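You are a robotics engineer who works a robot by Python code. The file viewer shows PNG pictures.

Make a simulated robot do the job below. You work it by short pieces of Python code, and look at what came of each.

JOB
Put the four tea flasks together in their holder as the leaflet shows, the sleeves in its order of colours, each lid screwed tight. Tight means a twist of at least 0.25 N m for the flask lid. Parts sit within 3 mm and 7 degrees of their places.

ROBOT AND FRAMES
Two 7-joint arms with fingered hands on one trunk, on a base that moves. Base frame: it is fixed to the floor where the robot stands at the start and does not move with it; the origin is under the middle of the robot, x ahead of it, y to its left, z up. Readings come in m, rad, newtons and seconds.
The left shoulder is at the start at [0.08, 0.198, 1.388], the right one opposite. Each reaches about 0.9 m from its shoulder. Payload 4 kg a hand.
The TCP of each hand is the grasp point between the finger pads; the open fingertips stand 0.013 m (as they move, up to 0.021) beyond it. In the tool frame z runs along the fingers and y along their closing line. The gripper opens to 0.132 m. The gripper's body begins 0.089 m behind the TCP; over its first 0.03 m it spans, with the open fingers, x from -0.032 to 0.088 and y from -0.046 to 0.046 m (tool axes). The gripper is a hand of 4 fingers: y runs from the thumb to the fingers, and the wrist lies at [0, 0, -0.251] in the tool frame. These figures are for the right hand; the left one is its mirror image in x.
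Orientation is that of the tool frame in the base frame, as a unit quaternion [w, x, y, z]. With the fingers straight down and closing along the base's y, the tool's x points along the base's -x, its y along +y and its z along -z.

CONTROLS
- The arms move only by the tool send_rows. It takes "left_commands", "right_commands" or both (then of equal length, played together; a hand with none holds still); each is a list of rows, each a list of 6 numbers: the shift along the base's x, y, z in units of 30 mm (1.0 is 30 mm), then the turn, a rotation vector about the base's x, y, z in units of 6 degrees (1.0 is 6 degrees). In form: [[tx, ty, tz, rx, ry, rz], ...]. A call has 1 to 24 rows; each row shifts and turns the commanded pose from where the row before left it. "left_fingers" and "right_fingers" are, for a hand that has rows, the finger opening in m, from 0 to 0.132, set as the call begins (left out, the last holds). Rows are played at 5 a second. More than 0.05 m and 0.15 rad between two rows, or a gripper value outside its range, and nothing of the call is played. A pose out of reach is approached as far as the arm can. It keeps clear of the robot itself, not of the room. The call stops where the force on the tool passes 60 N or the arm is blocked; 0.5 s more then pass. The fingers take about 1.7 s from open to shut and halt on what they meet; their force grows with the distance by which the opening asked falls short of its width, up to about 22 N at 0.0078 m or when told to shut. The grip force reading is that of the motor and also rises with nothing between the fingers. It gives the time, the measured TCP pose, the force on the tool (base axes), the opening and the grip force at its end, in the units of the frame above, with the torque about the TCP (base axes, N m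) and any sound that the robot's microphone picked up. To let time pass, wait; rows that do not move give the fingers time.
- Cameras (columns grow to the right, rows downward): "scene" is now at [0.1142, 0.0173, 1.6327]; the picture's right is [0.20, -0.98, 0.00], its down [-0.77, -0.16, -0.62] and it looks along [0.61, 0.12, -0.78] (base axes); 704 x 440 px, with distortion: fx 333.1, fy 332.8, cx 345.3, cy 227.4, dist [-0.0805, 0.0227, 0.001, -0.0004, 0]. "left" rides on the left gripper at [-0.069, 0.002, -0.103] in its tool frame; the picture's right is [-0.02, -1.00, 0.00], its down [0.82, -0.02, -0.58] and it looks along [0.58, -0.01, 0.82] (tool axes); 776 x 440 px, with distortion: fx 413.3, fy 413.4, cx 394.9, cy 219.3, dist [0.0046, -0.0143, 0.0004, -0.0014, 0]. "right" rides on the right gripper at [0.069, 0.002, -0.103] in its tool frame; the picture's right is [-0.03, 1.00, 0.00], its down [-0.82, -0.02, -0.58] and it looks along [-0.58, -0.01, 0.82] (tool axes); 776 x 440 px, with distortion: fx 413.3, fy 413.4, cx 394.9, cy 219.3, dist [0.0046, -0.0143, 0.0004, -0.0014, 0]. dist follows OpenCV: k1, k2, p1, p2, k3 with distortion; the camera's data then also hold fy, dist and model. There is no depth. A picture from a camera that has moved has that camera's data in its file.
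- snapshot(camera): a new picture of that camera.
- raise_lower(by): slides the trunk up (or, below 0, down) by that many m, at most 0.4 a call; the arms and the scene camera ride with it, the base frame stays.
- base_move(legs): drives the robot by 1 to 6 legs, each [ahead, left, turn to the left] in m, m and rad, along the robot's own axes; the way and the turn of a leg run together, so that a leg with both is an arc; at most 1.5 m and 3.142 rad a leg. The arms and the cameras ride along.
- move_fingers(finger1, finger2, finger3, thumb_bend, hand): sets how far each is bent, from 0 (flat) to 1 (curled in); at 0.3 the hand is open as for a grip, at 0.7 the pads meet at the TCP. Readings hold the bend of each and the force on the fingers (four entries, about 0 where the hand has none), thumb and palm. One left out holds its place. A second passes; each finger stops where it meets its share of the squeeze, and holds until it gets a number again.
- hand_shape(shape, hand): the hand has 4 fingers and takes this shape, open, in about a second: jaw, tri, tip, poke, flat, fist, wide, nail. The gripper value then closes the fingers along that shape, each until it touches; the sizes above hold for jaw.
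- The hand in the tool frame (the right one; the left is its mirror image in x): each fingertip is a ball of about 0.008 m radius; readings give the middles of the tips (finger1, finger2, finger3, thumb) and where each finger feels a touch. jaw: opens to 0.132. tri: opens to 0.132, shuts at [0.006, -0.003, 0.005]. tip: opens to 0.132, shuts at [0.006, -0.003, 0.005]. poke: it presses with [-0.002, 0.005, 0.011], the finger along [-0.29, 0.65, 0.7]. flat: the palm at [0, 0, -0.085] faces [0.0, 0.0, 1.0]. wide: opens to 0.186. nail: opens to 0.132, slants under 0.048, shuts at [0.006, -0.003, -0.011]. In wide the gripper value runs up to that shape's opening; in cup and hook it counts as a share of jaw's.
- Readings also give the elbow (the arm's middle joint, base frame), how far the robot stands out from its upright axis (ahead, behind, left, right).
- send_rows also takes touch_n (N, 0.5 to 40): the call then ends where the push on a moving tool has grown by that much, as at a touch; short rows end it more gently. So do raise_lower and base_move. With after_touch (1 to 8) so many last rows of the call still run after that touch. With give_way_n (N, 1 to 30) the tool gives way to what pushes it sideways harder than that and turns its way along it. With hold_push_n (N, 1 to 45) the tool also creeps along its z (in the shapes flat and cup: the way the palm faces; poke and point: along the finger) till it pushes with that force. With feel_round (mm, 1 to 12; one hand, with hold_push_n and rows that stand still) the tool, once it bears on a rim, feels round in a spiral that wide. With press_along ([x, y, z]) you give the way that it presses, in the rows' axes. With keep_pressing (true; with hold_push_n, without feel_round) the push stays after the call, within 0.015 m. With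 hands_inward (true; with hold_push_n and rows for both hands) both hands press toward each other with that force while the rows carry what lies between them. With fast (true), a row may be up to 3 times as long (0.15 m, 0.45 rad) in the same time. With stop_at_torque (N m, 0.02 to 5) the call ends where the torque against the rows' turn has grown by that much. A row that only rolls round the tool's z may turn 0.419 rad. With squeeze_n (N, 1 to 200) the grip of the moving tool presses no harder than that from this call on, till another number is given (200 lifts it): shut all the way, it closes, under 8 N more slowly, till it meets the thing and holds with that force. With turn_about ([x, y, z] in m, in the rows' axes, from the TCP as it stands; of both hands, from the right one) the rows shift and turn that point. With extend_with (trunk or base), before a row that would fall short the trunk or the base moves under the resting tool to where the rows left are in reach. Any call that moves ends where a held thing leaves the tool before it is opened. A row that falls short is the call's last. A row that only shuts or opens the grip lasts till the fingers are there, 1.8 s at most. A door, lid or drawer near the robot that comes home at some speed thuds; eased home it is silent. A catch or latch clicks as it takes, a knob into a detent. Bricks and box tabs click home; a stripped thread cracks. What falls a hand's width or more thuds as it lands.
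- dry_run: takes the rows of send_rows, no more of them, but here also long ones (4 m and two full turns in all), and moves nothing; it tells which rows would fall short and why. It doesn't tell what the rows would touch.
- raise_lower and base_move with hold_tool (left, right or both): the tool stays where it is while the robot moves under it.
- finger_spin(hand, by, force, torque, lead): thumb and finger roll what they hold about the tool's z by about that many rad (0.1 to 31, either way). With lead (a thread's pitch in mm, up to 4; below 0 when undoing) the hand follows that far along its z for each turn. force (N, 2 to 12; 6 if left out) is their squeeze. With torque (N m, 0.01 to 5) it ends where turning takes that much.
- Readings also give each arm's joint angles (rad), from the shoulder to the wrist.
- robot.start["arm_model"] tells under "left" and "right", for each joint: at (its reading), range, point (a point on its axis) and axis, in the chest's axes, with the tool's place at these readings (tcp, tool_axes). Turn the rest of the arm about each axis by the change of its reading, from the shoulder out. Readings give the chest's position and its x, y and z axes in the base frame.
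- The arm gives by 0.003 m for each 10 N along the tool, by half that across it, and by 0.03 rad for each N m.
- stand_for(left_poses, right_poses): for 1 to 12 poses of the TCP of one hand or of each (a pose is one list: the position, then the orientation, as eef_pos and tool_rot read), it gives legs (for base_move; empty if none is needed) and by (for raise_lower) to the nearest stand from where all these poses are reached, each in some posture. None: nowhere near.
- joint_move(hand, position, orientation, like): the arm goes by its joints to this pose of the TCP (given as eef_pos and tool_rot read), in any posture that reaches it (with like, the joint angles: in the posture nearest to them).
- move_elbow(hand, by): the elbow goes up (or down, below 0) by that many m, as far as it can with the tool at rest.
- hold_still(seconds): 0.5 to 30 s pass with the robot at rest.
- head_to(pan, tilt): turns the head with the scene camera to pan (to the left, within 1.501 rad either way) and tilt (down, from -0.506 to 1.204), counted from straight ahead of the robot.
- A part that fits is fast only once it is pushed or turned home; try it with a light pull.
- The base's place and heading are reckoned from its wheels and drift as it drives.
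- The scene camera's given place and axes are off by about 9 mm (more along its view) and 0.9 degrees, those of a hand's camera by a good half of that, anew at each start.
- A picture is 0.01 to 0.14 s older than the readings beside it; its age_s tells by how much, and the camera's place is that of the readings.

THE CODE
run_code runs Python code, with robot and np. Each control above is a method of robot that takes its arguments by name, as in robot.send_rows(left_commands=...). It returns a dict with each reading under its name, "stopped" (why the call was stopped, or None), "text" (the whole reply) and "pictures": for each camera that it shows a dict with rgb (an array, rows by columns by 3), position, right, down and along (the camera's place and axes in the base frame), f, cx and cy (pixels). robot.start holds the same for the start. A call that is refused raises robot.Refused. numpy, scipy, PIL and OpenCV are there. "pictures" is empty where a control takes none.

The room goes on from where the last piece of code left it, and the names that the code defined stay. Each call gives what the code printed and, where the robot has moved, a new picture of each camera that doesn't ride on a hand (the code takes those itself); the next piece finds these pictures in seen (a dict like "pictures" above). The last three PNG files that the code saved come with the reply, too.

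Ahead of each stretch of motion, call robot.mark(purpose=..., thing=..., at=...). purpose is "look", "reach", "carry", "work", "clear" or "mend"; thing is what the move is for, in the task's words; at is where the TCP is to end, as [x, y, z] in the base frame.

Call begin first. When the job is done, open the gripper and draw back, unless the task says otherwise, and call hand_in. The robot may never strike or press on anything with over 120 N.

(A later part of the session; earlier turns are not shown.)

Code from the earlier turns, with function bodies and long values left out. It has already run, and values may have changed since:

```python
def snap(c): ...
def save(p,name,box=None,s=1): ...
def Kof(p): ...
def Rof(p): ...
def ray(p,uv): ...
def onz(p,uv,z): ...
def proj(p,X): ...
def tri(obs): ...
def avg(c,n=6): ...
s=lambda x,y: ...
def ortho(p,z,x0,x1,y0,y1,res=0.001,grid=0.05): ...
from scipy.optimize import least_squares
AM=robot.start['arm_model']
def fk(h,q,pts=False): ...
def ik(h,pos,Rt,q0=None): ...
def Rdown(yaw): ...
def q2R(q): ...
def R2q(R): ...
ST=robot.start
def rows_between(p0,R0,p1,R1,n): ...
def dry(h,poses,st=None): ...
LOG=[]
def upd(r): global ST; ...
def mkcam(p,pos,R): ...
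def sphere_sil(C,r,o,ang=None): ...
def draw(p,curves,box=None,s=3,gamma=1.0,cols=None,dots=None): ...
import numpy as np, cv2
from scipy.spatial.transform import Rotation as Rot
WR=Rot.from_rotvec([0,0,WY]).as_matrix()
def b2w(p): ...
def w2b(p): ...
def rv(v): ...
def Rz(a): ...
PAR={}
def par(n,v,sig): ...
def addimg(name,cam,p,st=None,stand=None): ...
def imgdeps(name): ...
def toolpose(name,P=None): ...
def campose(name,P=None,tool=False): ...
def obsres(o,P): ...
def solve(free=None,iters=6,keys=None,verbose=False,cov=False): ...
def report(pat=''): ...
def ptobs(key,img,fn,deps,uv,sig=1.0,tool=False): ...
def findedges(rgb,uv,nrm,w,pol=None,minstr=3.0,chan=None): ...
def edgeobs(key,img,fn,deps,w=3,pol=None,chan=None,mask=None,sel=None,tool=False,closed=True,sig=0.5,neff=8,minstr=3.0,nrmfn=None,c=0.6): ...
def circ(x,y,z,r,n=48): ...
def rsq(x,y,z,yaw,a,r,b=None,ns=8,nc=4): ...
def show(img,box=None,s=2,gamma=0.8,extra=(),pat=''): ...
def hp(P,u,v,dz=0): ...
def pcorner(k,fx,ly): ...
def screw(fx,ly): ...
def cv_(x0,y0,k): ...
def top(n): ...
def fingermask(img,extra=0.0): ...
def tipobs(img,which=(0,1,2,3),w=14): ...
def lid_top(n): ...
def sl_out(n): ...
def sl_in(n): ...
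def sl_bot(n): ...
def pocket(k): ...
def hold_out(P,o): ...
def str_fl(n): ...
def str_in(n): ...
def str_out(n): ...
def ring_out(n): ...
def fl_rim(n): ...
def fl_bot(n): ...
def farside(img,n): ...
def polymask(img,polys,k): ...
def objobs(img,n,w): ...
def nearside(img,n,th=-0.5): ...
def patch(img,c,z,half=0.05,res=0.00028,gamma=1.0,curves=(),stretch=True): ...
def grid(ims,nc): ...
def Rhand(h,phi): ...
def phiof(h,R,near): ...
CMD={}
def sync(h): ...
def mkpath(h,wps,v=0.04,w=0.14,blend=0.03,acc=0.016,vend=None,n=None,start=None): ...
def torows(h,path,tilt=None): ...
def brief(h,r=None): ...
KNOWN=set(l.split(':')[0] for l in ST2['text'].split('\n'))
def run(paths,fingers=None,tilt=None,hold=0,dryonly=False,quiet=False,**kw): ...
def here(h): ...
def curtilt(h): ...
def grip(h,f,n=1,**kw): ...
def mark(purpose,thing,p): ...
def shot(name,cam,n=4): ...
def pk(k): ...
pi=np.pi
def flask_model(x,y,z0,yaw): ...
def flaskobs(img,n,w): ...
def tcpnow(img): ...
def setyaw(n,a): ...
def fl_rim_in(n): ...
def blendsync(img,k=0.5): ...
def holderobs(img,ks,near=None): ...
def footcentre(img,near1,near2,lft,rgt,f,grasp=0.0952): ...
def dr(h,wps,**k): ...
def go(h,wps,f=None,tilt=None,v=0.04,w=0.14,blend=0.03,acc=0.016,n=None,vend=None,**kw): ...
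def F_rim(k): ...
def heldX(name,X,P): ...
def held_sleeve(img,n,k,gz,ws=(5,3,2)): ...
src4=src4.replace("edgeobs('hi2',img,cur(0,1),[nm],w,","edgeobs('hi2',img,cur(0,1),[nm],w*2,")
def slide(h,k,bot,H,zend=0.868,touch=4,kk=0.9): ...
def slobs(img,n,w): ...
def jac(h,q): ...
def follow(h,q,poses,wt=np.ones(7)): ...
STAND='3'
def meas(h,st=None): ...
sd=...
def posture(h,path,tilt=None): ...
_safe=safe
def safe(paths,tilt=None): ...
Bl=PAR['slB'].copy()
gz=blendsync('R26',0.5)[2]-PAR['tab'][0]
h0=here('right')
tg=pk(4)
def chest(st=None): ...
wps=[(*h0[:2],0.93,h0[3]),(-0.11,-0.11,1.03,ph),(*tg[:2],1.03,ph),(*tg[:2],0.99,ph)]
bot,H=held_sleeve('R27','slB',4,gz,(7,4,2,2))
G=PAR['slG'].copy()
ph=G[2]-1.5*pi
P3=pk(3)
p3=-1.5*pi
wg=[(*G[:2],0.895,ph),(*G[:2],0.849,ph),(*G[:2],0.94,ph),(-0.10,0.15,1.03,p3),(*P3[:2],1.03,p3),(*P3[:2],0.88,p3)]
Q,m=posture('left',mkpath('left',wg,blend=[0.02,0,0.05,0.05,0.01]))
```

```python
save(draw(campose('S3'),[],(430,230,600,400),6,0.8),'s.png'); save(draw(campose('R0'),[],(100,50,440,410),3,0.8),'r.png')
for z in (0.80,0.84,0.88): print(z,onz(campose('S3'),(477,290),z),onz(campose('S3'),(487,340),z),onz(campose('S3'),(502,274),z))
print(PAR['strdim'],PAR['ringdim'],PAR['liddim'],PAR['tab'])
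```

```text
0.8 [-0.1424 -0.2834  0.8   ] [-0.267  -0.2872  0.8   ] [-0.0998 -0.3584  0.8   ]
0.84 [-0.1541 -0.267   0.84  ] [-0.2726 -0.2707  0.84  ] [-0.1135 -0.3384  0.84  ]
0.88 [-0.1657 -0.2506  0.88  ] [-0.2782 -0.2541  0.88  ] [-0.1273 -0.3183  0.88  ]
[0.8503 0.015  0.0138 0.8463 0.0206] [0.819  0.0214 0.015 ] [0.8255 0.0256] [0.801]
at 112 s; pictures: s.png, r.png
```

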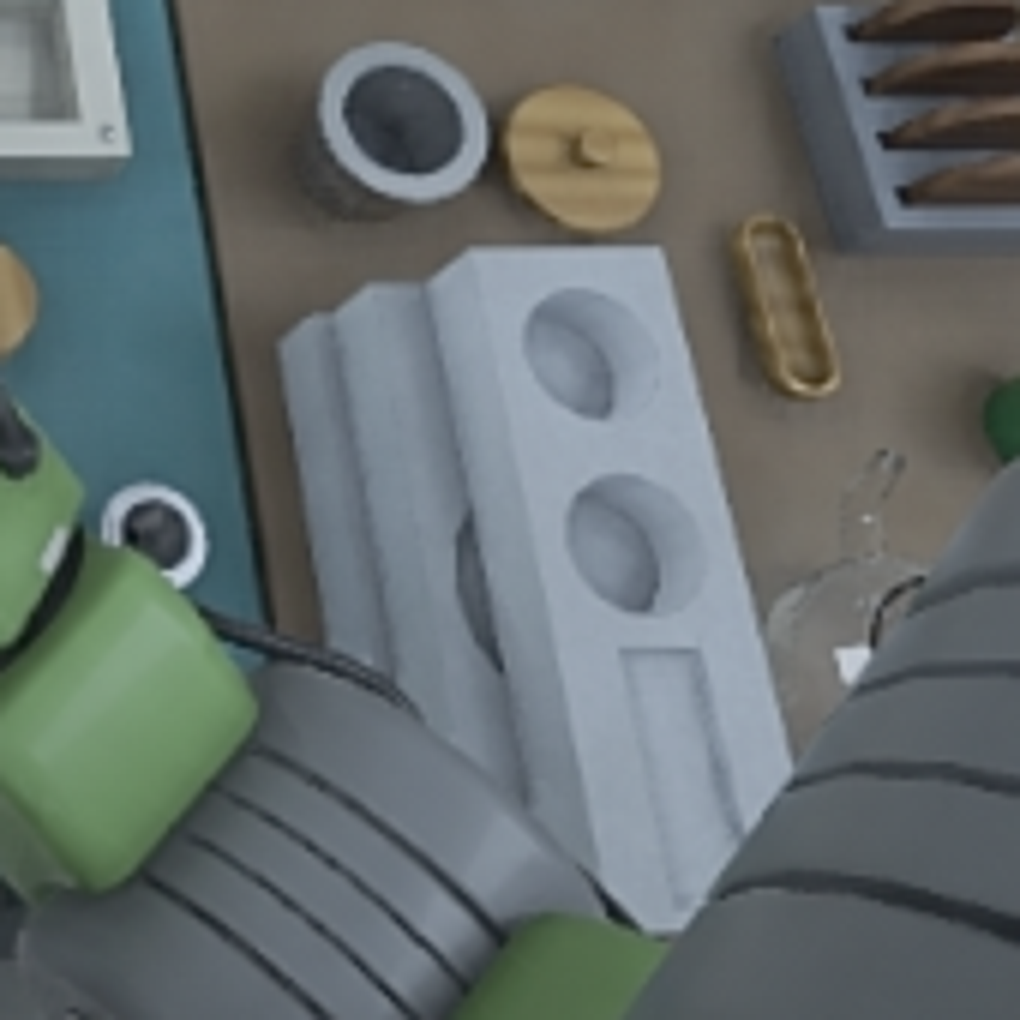

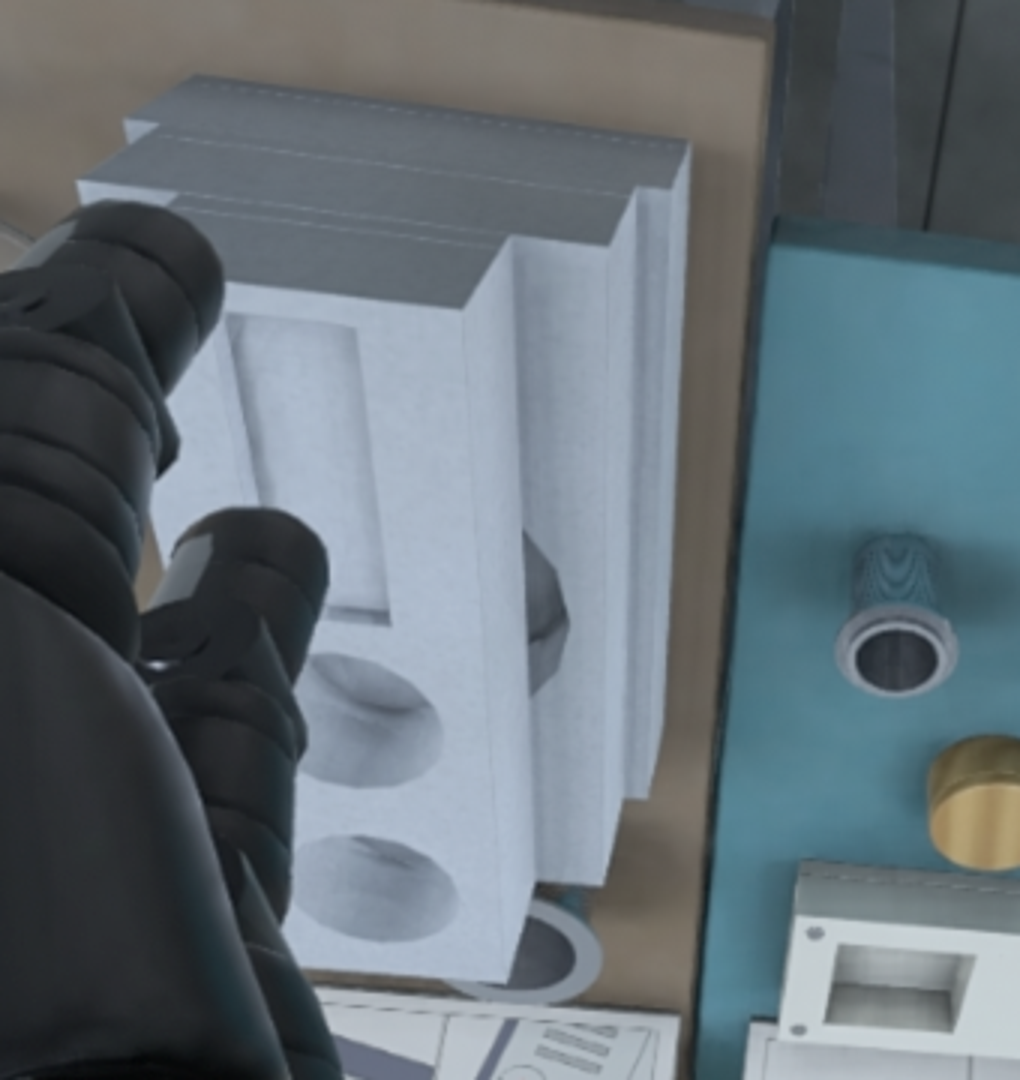

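```python
mark('clear','blue sleeve',here('right'))
grip('right',0.083)
r0=here('right'); T4=PAR['str4'].copy(); G=PAR['slG'].copy(); ph=G[2]-1.5*pi
pr=mkpath('right',[(*r0[:2],0.995,r0[3]),(-0.12,-0.175,0.985,pi),(T4[0]+0.01,T4[1],0.925,pi),(*T4,0.895,pi)],blend=[0.03,0.05,0.02])
pl=mkpath('left',[(*G[:2],0.895,ph),(*G[:2],0.849,ph)],v=0.015,blend=0.02)
safe({'left':pl,'right':pr}); print(posture('right',pr)[1],posture('left',pl)[1])
mark('reach','green sleeve',[*G[:2],0.849])
run({'left':pl,'right':pr})
grip('left',0.0,squeeze_n=16)
shot('L28','left'); shot('R28','right'); shot('S28','scene'); gz=blendsync('L28',0.6)[2]-PAR['tab'][0]; print(gz)
save(show('L28',None,2,0.8),'l.png'); save(show('R28',(280,0,520,240),5,0.8,[str_fl('str4')(PAR,None),str_in('str4')(PAR,None)]),'r.png')
```

```text
right t=113.7 stop=None pos [-0.0112 -0.1689  0.8823] phi 3.130 err mm [-0.2 -0.  -0.1] rot [0.002 0.    0.   ] F [0.1 0.1 0.2] T [-0.    0.01  0.02] gap 0.0807 grip 0.0 ff [0.0, 0.0, 0.0, 0.0, 0.0, 0.0] q [0.052, 0.267, 0.661, 0.749, 2.449, 2.061, 0.836] chestz 1.3731
   >> left_mean force: [-0.1, -0.04, 0.01]
   >> right_mean force: [0.23, 0.07, 0.35]
   >> right joints allow a turn about the tool's z of: [2.269, -4.014]
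Traceback (most recent call last):
  File "code50", line 7, in <module>
    safe({'left':pl,'right':pr}); print(posture('right',pr)[1],posture('left',pl)[1])
    ~~~~^^^^^^^^^^^^^^^^^^^^^^^^
  File "code46", line 27, in safe
    if m<0: raise RuntimeError('near trunk %s %.3f %s'%(h,m,Q[-1]))
            ^^^^^^^^^^^^^^^^^^^^^^^^^^^^^^^^^^^^^^^^^^^^^^^^^^^^^^^
RuntimeError: near trunk right -0.020 [ 0.1918 -0.7027  1.1351  1.3889  2.3035  2.2954  0.5409]
at 114 s; pictures: scene
```

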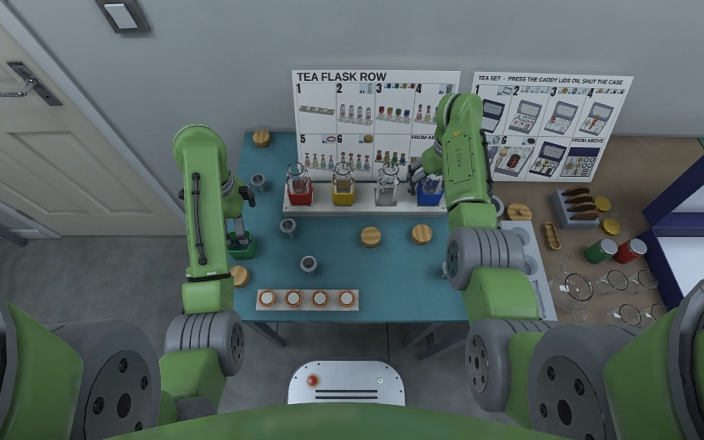

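```python
def ikj2(h,x,j2,q0=None,tilt=None,st=None):
    c,Rc=chest(st); q=np.array(ST[h+'_joint angles']); p0,_=fk(h,q); pm,_=meas(h); off=p0-chest()[1].T@(pm-chest()[0])
    pos=Rc.T@(np.array(x[:3])-c)+off; Rt=Rc.T@rv(np.zeros(3) if tilt is None else tilt)@Rhand(h,x[3])
    q=np.array(q if q0 is None else q0,float); rg=np.array(AM[h]['range'])
    def f(q):
        p,R=fk(h,q); return np.r_[p-pos,0.3*Rot.from_matrix(R@Rt.T).as_rotvec(),0.05*(q[1]-j2)]
    s_=least_squares(f,np.clip(q,rg[:,0]+.03,rg[:,1]-.03),bounds=(rg[:,0]+.02,rg[:,1]-.02),max_nfev=80)
    return s_.x,np.linalg.norm(s_.fun[:6])
def margin(h,q):
    P=fk(h,q,True)[2]; return max(min(P[2,0],P[3,0]-0.02),min(abs(P[2,1]),abs(P[3,1]))-0.197)
for z in (0.895,0.85):
    for j2 in (-0.5,-0.35,-0.2,0.0):
        q,e=ikj2('right',(*T4,z,pi),j2); print(z,np.round(q,2),round(e,4),round(margin('right',q),3),np.round(fk('right',q,True)[2][3],3))
for wp in ([(*r0[:2],0.975,r0[3]),(-0.075,-0.175,0.975,pi),(-0.10,-0.18,0.89,pi),(*T4,0.885,pi)],[(*r0[:2],0.92,r0[3]),(-0.09,-0.17,0.92,pi),(*T4,0.885,pi)]):
    Q,m=posture('right',mkpath('right',wp,blend=0.02)); print(m,Q[-1])
```

```text
0.895 [ 0.19 -0.5   0.78  1.65  2.16  2.5   0.39] 0.0 -0.001 [ 0.079 -0.198 -0.298]
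0.895 [ 0.19 -0.35  0.52  1.83  2.04  2.65  0.28] 0.0 0.022 [ 0.085 -0.199 -0.317]
0.895 [ 0.19 -0.2   0.25  1.99  1.92  2.78  0.16] 0.0 0.046 [ 0.089 -0.2   -0.33 ]
0.895 [ 0.19 -0.01 -0.12  2.19  1.86  2.84  0.1 ] 0.0026 0.07 [ 0.09  -0.2   -0.339]
0.85 [ 0.19 -0.5   0.73  1.56  2.33  2.25  0.57] 0.0 -0.001 [ 0.072 -0.197 -0.302]
0.85 [ 0.19 -0.35  0.46  1.75  2.26  2.36  0.5 ] 0.0 0.022 [ 0.075 -0.197 -0.321]
0.85 [ 0.19 -0.2   0.18  1.92  2.21  2.43  0.44] 0.0 0.046 [ 0.077 -0.198 -0.333]
0.85 [ 0.19 -0.   -0.21  2.13  2.18  2.47  0.41] 0.0 0.059 [ 0.079 -0.198 -0.339]
-0.019122718037328706 [ 0.1918 -0.6804  1.0875  1.3977  2.3221  2.2671  0.5595]
-0.01923868546152696 [ 0.1918 -0.685   1.0959  1.3912  2.3252  2.2624  0.5625]
at 114 s; pictures: none, as the robot has not moved
```

```python
def w2cmd(x,h,tilt=None):
    p=np.array(x[:3],float); R=rv(np.zeros(3) if tilt is None else tilt)@Rhand(h,x[3])
    if STAND:
        s=PAR['s_'+STAND]; Q=Rz(s[2]); c=np.array([-0.6,0.05,0]); p=Q.T@(p-c-[s[0],s[1],0])+c; R=Q.T@R
    return [float(a) for a in w2b(p)],[float(a) for a in R2q(WR@R)]
def jpath(h,q1,q0=None):
    c,Rc=chest(); qn=np.array(ST[h+'_joint angles']); q0=qn if q0 is None else q0; off=fk(h,qn)[0]-Rc.T@(meas(h)[0]-c)
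    return np.array([np.r_[Rc@(fk(h,q0+(q1-q0)*u)[0]-off)+c,margin(h,q0+(q1-q0)*u),np.arccos(min(1,-fk(h,q0+(q1-q0)*u)[1][2,2]))] for u in np.linspace(0,1,7)])
def jmove(h,x,j2,tilt=None):
    q,e=ikj2(h,x,j2,tilt=tilt); assert e<0.001,e
    P=jpath(h,q); print(np.round(q,2)); print(np.round(P,3)); assert P[1:,3].min()>0
    pos,ori=w2cmd(x,h,tilt); r=upd(robot.joint_move(hand=h,position=pos,orientation=ori,like=[float(a) for a in q]))
    CMD[h]=dict(p=np.array(x[:3],float),R=rv(np.zeros(3) if tilt is None else tilt)@Rhand(h,x[3]),phi=x[3]); brief(h); return r
pr=mkpath('right',[(*r0[:2],0.985,r0[3]),(-0.085,-0.175,0.985,pi)],blend=0.03)
pl=mkpath('left',[(*G[:2],0.895,ph),(*G[:2],0.849,ph)],v=0.02,blend=0.02)
safe({'left':pl,'right':pr})
mark('reach','green sleeve',[*G[:2],0.849])
run({'left':pl,'right':pr})
mark('reach','strainer',[*T4,0.895])
jmove('right',(*T4,0.895,pi),-0.33)
mark('reach','green sleeve',[*G[:2],0.849])
grip('left',0.0,squeeze_n=16)
shot('L28','left'); shot('R28','right'); shot('S28','scene'); gz=blendsync('L28',0.6)[2]-PAR['tab'][0]; print(gz)
save(show('L28',None,2,0.8),'l.png'); save(show('R28',(280,0,520,240),5,0.8,[str_fl('str4')(PAR,None),str_in('str4')(PAR,None)]),'r.png')
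```

```text
left t=115.5 stop=None pos [-0.1571  0.323   0.8485] phi -4.675 err mm [-0.9 -0.1 -0.5] rot [ 0.     0.    -0.004] F [ 0.4  0.6 -0.4] T [ 0.01 -0.01  0.  ] gap 0.0808 grip 0.1 ff [0.1, 0.0, 0.0, 0.1, 0.1, 0.0] q [0.197, -0.175, 0.532, 1.445, 0.819, -2.265, -2.48] chestz 1.3761
   >> left joints allow a turn about the tool's z of: [0.524, -5.76]
   >> right joints allow a turn about the tool's z of: [2.793, -3.665]
right t=115.5 stop=None pos [-0.0856 -0.1756  0.9855] phi 3.138 err mm [-0.6 -0.6  0.5] rot [ 0.006 -0.002 -0.004] F [-0.2 -0.3  0.2] T [-0.02  0.02  0.04] gap 0.0807 grip 0.0 ff [0.1, 0.0, 0.0, 0.0, 0.0, 0.0] q [0.075, -0.154, 1.206, 0.901, 2.126, 2.543, 0.482] chestz 1.3761
   >> left joints allow a turn about the tool's z of: [0.524, -5.76]
   >> right joints allow a turn about the tool's z of: [2.793, -3.665]
[ 0.19 -0.33  0.48  1.84  2.05  2.64  0.29]
[[-0.086 -0.176  0.986  0.053  0.005]
 [-0.101 -0.183  0.964  0.048  0.003]
 [-0.121 -0.189  0.945  0.043  0.002]
 [-0.143 -0.194  0.928  0.039  0.   ]
 [-0.168 -0.197  0.914  0.034  0.   ]
 [-0.196 -0.199  0.903  0.029  0.   ]
 [-0.225 -0.2    0.895  0.025  0.   ]]
right t=117.5 stop=None pos [-0.2256 -0.2005  0.8949] phi 3.138 err mm [-0.6 -0.3 -0.1] rot [ 0.006  0.    -0.004] F [-0.4 -0.4  0. ] T [0.01 0.05 0.  ] gap 0.0807 grip 0.1 ff [0.0, 0.0, 0.1, 0.0, 0.1, 0.0] q [0.192, -0.663, 1.072, 1.438, 2.276, 2.34, 0.513] chestz 1.3693
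left t=119.4 stop=None pos [-0.1572  0.3229  0.8484] phi -4.674 err mm [-1.  -0.2 -0.6] rot [-0.001 -0.002 -0.002] F [-0.4  0.4  0.1] T [ 0.   -0.03  0.  ] gap 0.0532 grip 15.2 ff [13.8, 13.8, 13.8, 0.0, 13.9, 0.1] q [0.197, -0.176, 0.546, 1.447, 0.833, -2.286, -2.466] chestz 1.3693
   >> left_mean force: [-0.02, 0.02, 0.0]
   >> left_touch: [[-0.0188, 0.0293, 0.0053], [0.0182, 0.0297, 0.0046], [0.0177, -0.0294, 0.0047], [-0.0183, -0.029, 0.0051]]
   >> right_mean force: [-0.11, 0.14, 0.02]
   >> left joints allow a turn about the tool's z of: [0.524, -5.585]
tcp [-0.1569  0.3231  0.8477] dev mm [-0.7 -0.  -1.3]
0.04676762150537461
at 119 s; pictures: scene, l.png, r.png
```

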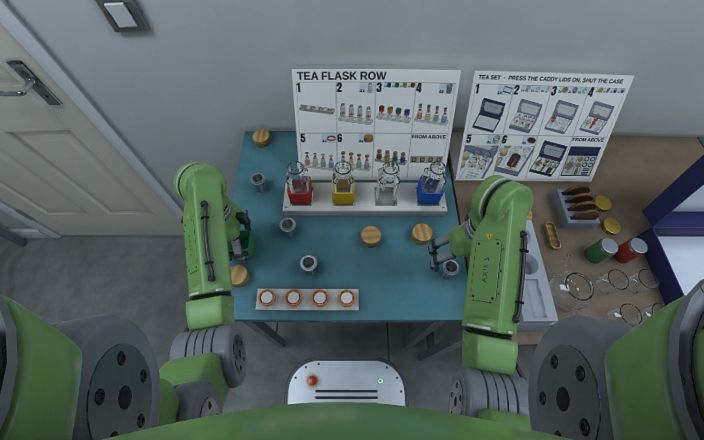

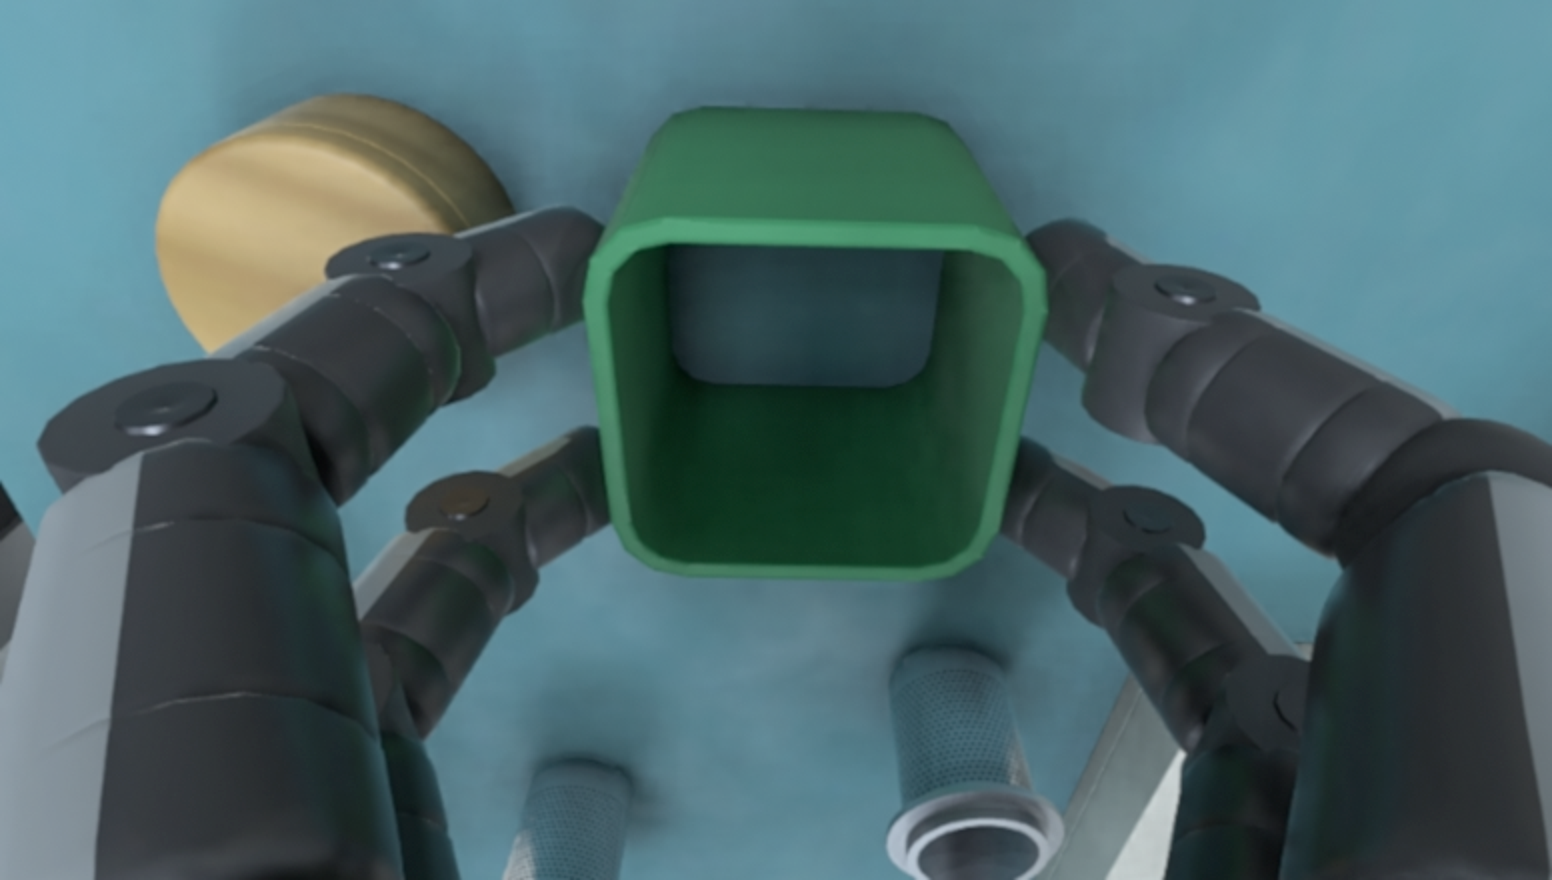

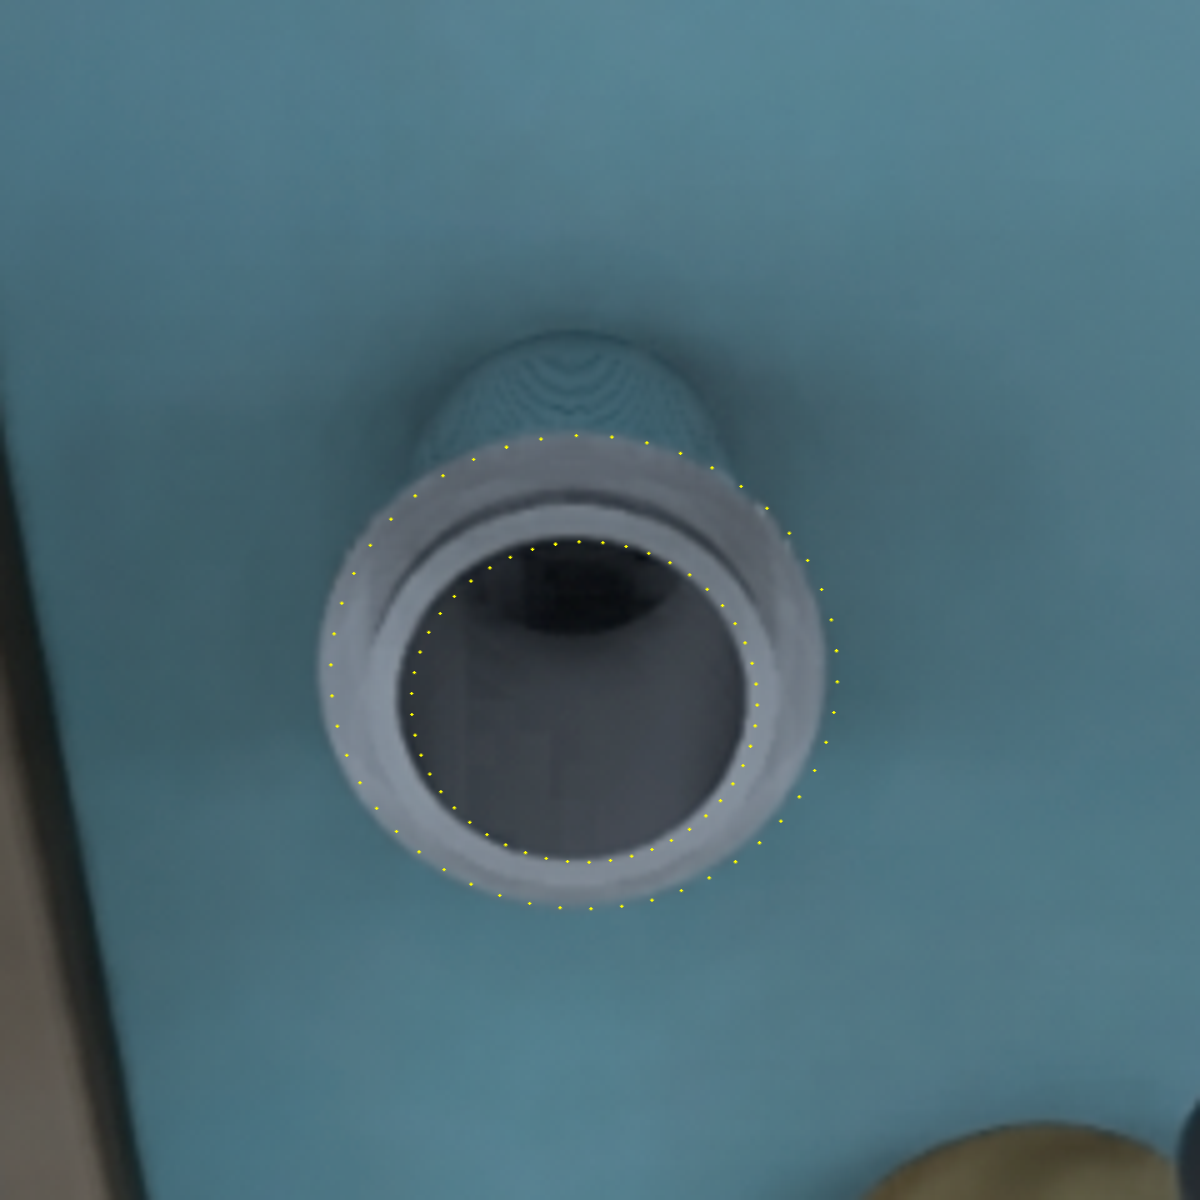

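```python
mark('reach','strainer',[*T4,0.895])
r=upd(robot.move_elbow(hand='right',by=-0.035)); brief('right'); print(margin('right',np.array(r['right_joint angles'])))
h0=here('left'); tg=pk(3); ph=-1.5*pi+PAR['hold'][3]
mark('carry','green sleeve',[*tg[:2],0.99])
go('left',[(*h0[:2],0.935,h0[3]),(-0.105,0.14,1.03,ph),(*tg[:2],1.03,ph),(*tg[:2],0.99,ph)],v=0.04,blend=[0.045,0.06,0.015])
shot('L29','left')
bot,H=held_sleeve('L29','slG',3,gz,(7,4,2,2))
save(show('L29',(200,0,600,310),3.6,0.8),'l.png')
print(dr('left',[(*tg[:2],0.874,ph)]))
```

```text
right t=120.1 stop=None pos [-0.2258 -0.2005  0.8948] phi 3.138 err mm [-0.9 -0.3 -0.2] rot [ 0.002  0.    -0.004] F [ 0.2 -0.2  0.4] T [-0.    0.01  0.  ] gap 0.0807 grip 0.1 ff [0.0, 0.0, 0.1, 0.1, 0.1, 0.1] q [0.192, -0.607, 0.977, 1.517, 2.224, 2.414, 0.463] chestz 1.3677
   >> left_touch: [[-0.0179, 0.0297, 0.0051], [0.0179, 0.0302, 0.0046], [0.0181, -0.0286, 0.0049], [-0.0188, -0.0292, 0.0049]]
-0.0155657704921989
left t=124.6 stop=None pos [-0.0122 -0.0557  0.9889] phi -4.713 err mm [ 0.2 -1.  -1.1] rot [0.006 0.    0.001] F [-0.5  0.5 -1.2] T [ 0.01 -0.03  0.01] gap 0.0525 grip 16.3 ff [13.7, 13.2, 13.0, 0.0, 13.8, 0.1] q [-0.546, 0.747, 0.482, 0.527, 0.764, -2.19, -1.826] chestz 1.3679
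   >> left_touch: [[-0.018, 0.0299, 0.005], [0.0165, 0.0283, 0.0052], [0.0169, -0.027, 0.0048], [-0.0186, -0.0292, 0.0046]]
   >> left joints allow a turn about the tool's z of: [1.222, -4.887]
held [-0.013  -0.0568  0.9965  0.0036 -0.0028  0.0016] sd [0.0002 0.0004 0.0004 0.0067 0.0083 0.0022] bottom [-0.0131 -0.0569  0.9428] flask [-0.012  -0.0543] tcp [-0.0126 -0.0555  0.9902]
L29:hi n=17 med=0.03 rms=0.98 | L29:ho n=20 med=0.67 rms=1.09 | L29:hbi n=6 med=-0.35 rms=0.37 | L29:Frim n=27 med=0.07 rms=0.60 | L29:pn n=4 med=0.06 rms=0.60 | 
6 rows: every row is in reach
at 125 s; pictures: scene, l.png
```

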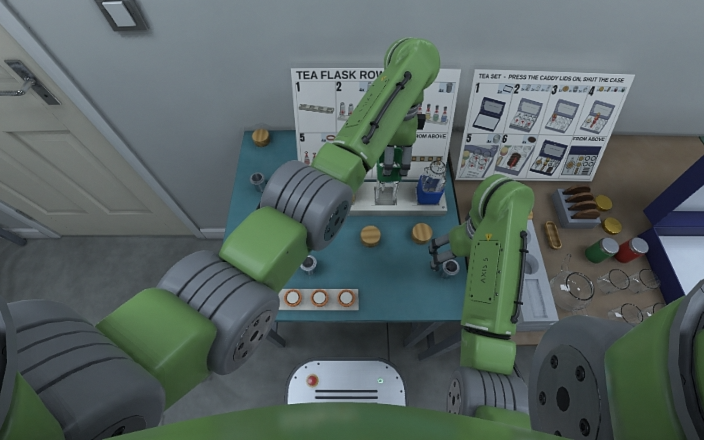

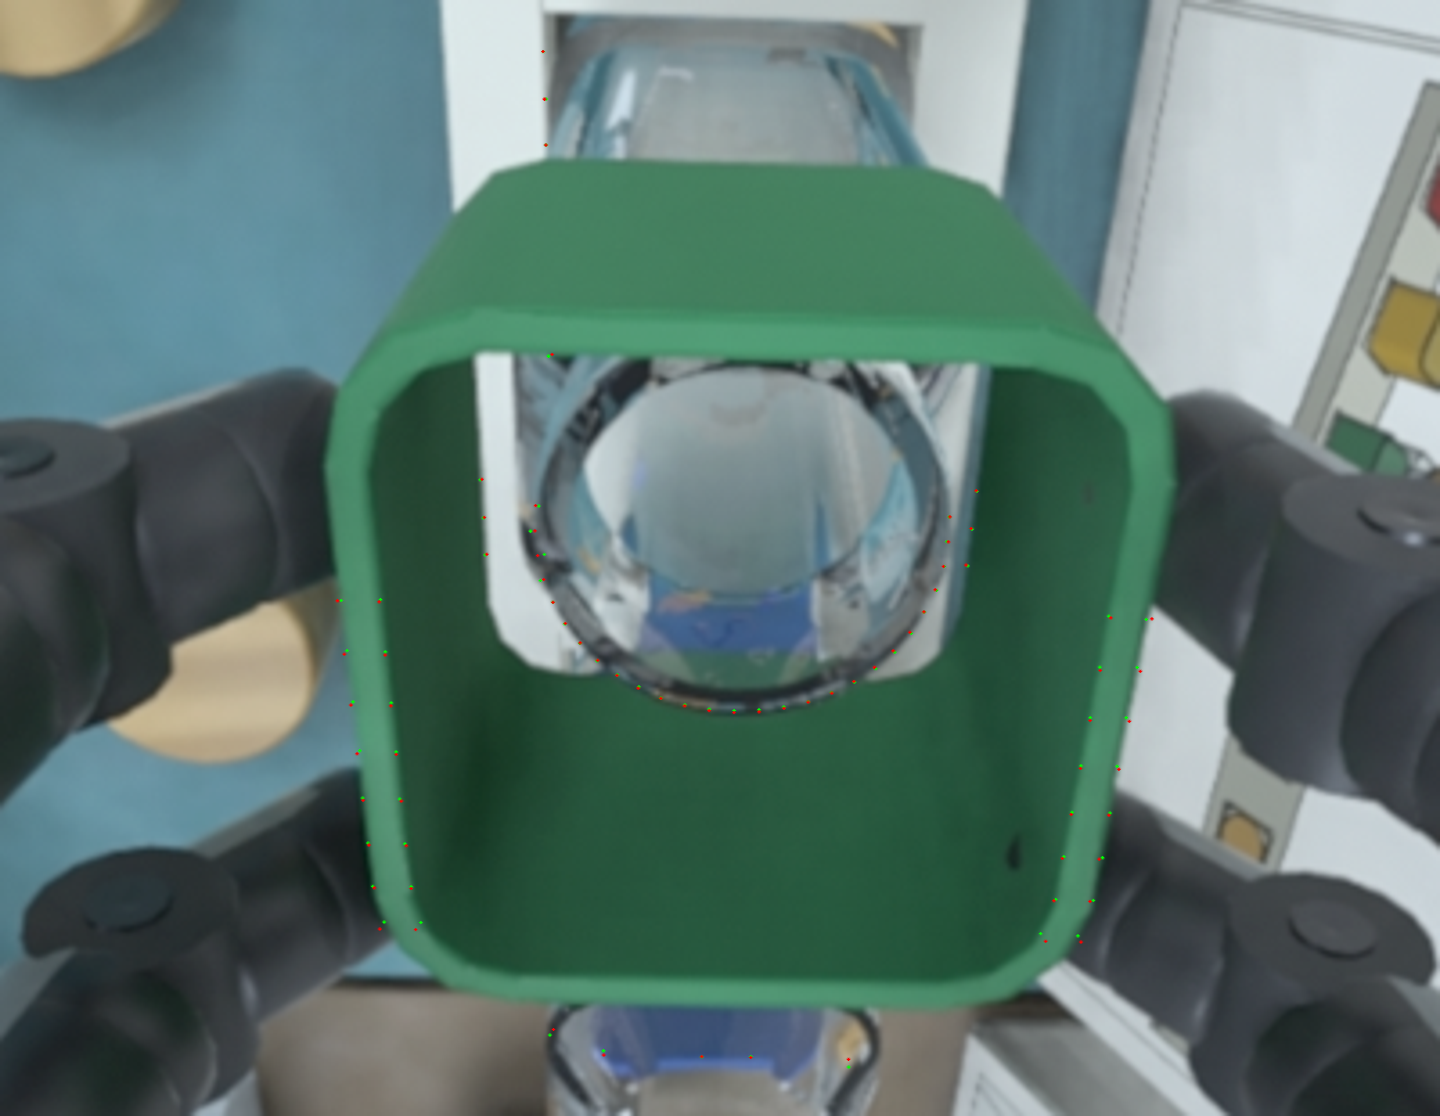

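```python
src4=src4.replace("def held_sleeve(img,n,k,gz,ws=(5,3,2)):","def held_sleeve(img,n,k,gz,ws=(5,3,2),init=(0,0)):").replace("par(nm,[t[0],t[1],t[2]-gz+Hs,yaw,0,0],np.array([.002,.002,.001,.03,.015,.015]))","par(nm,[t[0]+init[0],t[1]+init[1],t[2]-gz+Hs,yaw,0,0],np.array([.003,.003,.002,.04,.04,.04]))").replace("along=lambda X:(X[:,:2]-t[:2])@u","along=lambda X:(X[:,:2]-PAR[nm][:2])@u")
src4b=src4[src4.index('def F_rim'):]; exec(src4b)
bot,H=held_sleeve('L29','slG',3,gz,(9,6,4,2,2),init=(0,0.004))
save(show('L29',(200,0,600,310),3.6,0.8),'l.png')
print([ (l['t'],l['left_contact_force'],l['left_eef_pos']) for l in LOG[-3:]]); print(ST['text'])
```

```text
held [-0.013  -0.05    0.9963  0.0031 -0.0372  0.0012] sd [0.0002 0.0003 0.0004 0.0039 0.0016 0.002 ] bottom [-0.0131 -0.052   0.9427] flask [-0.012  -0.0544] tcp [-0.0126 -0.0556  0.9901]
L29:hi n=24 med=-0.03 rms=0.18 | L29:ho n=24 med=0.08 rms=0.42 | L29:hbi n=6 med=-0.27 rms=0.31 | L29:Frim n=31 med=0.08 rms=0.62 | L29:pn n=4 med=0.04 rms=0.63 | L29:hi2 n=8 med=0.03 rms=0.14 | L29:hb n=8 med=0.03 rms=0.25 | 
[(119.4, [-0.3, 0.5, 0.1], [0.7355, 0.3991, 0.8484]), (120.1, [-0.1, -0.6, -0.7], [0.7356, 0.399, 0.8485]), (124.6, [-0.4, 0.6, -1.2], [0.8181, 0.0022, 0.9889])]
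t: 124.6
left_eef_pos: [0.8181, 0.0022, 0.9889]
left_tool_rot: [0.002, -0.648, 0.762, 0.002]
left_contact_force: [-0.4, 0.6, -1.2]
left_wrist_torque: [0.01, -0.03, 0.01]
left_finger_gap: 0.0525
left_grip_force: 16.3
left_shape: jaw
left_bend: [0.54, 0.55, 0.55, 0.54]
left_finger forces: [13.7, 13.2, 13.0, 0.0, 13.8, 0.1]
left_fingertips: [[-0.0178, 0.0351, 0.0049], [0.0174, 0.034, 0.0047], [0.0191, -0.0331, 0.0051], [-0.0188, -0.0343, 0.0051]]
left_touch: [[-0.018, 0.0299, 0.005], [0.0165, 0.0283, 0.0052], [0.0169, -0.027, 0.0048], [-0.0186, -0.0292, 0.0046]]
left_joint angles: [-0.546, 0.747, 0.482, 0.527, 0.764, -2.19, -1.826]
left_elbow: [0.5792, 0.2008, 1.2226]
right_eef_pos: [0.5856, -0.1069, 0.8947]
right_tool_rot: [-0.001, 0.082, 0.997, 0.001]
right_contact_force: [0.4, 0.9, 0.3]
right_wrist_torque: [0.01, 0.02, 0.02]
right_finger_gap: 0.0807
right_grip_force: 0.0
right_shape: jaw
right_bend: [0.45, 0.45, 0.45, 0.46]
right_finger forces: [0.0, 0.0, 0.0, 0.0, 0.1, 0.0]
right_fingertips: [[0.0179, 0.0494, 0.005], [-0.0189, 0.0494, 0.0044], [-0.0174, -0.0489, 0.0048], [0.0181, -0.0492, 0.0058]]
right_joint angles: [0.192, -0.611, 0.981, 1.517, 2.224, 2.416, 0.461]
right_elbow: [0.3012, -0.0043, 1.0871]
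left joints allow a turn about the tool's z of: [1.222, -4.887]
trunk travel left (down, up): [-0.777, 0.063]
robot x, y, heading: [0.2522, 0.2038, -0.158]
stands out: [0.657, 0.275, 0.289, 0.329]
chest position: [0.258, 0.202, 1.3679]
chest axes: [[0.9871, -0.1604, -0.0022], [0.1604, 0.9871, 0.0011], [0.002, -0.0014, 1.0]]
head pan, tilt: [0.0, 1.1]
stops so far: 1
at 125 s; pictures: l.png
```

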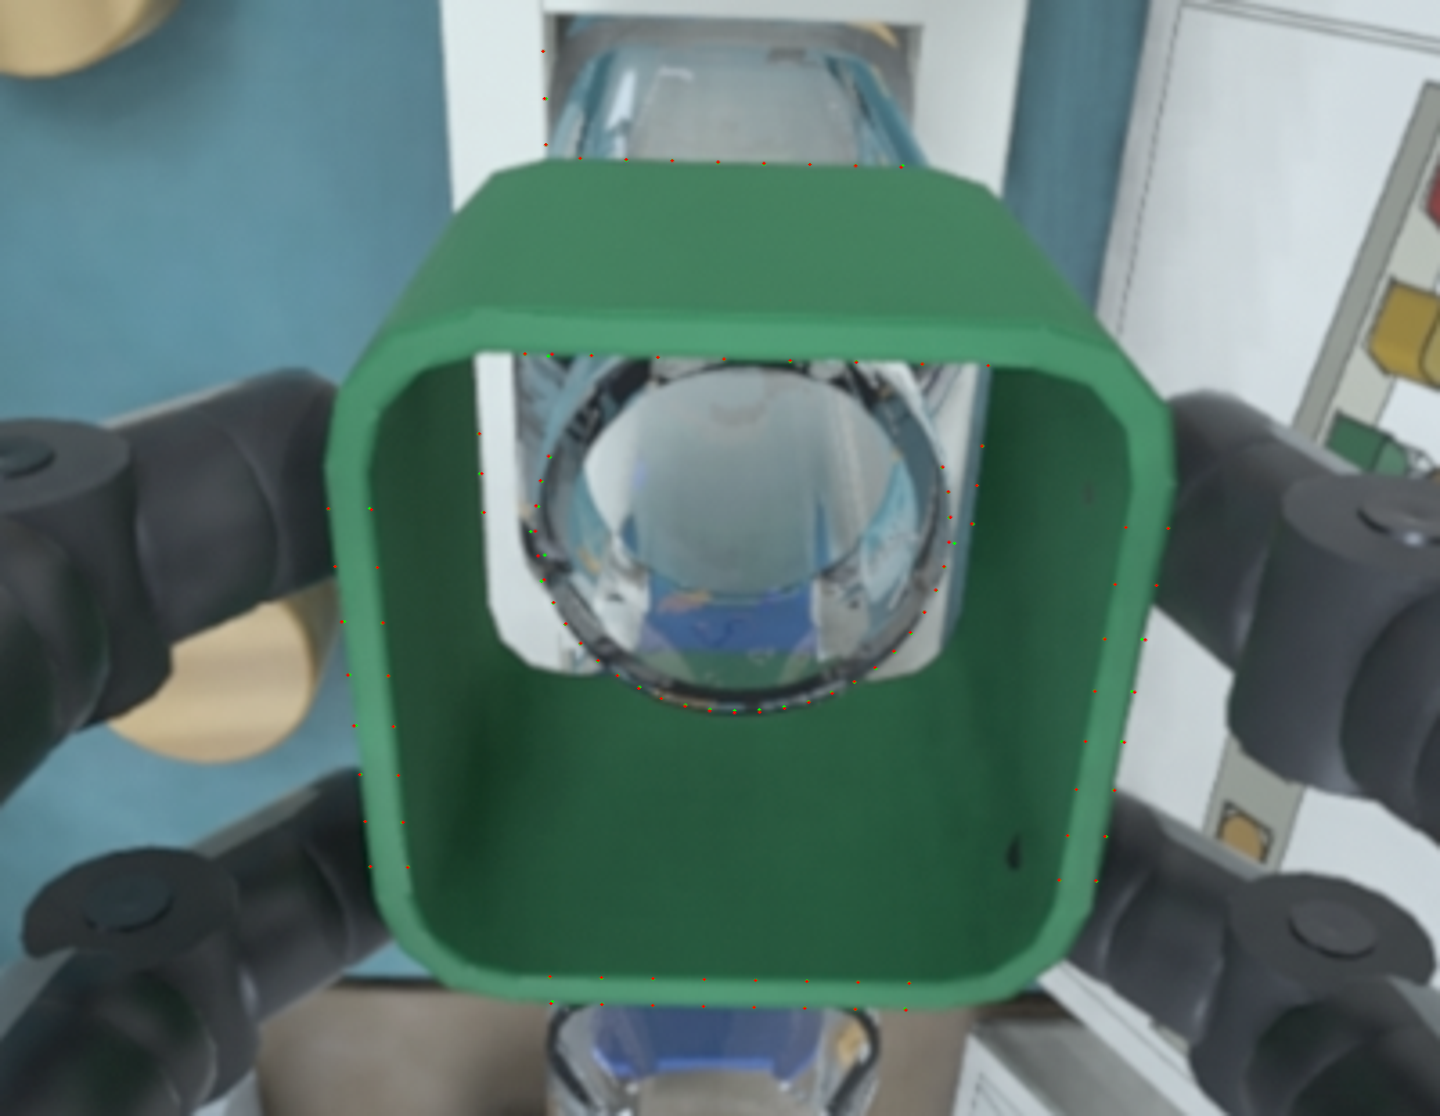

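```python
t,R=toolpose('L29'); Rfix=rv([-H[4],-H[5],0]); axis=t+Rfix@(H[:3]-t); d=PAR['F3']-axis[:2]; print(d)
h0=here('left'); tg=h0[:2]+d; tl=curtilt('left')+[-H[4],-H[5],0]; tl[2]=0; ph=h0[3]+(PAR['hold'][3]-H[3])*0.7
path=np.array([[*(h0[:2]+d*u),h0[2]-0.003*u,ph] for u in (0.35,0.7,0.95,1.0)]+[[*tg,z,ph] for z in np.linspace(h0[2]-0.003,0.874,20)[1:]])
mark('carry','green sleeve',[*tg,0.882])
safe({'left':path},{'left':tl}); r=run({'left':path},None,{'left':tl},touch_n=4)
shot('L30','left'); save(show('L30',None,2,0.8),'l.png')
```

```text
[ 0.001  -0.0042]
left t=130.6 stop=stopped in row 23 (left hand): the force on the tool changed by as much as was asked; the commanded pose now lies on the row's line, as far along as the tool got pos [-0.0128 -0.0595  0.8833] phi -4.718 err mm [-1.4 -0.6  9.3] rot [ 0.001 -0.    -0.   ] F [-1.4  0.7  0.8] T [0.02 0.06 0.02] gap 0.0525 grip 15.9 ff [14.7, 13.5, 13.0, 0.1, 14.4, 0.1] q [-0.562, 0.991, 0.03, 0.391, 0.49, -1.716, -2.056] chestz 1.3679
   >> left_touch: [[-0.0182, 0.03, 0.0047], [0.0173, 0.0288, 0.0044], [0.0171, -0.0284, 0.005], [-0.0191, -0.029, 0.0046]]
   >> left joints allow a turn about the tool's z of: [0.873, -5.061]
   >> stopped in row 23 (left hand): the force on the tool changed by as much as was asked; the commanded pose now lies on the row's line, as far along as the tool got
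at 131 s; pictures: scene, l.png
```

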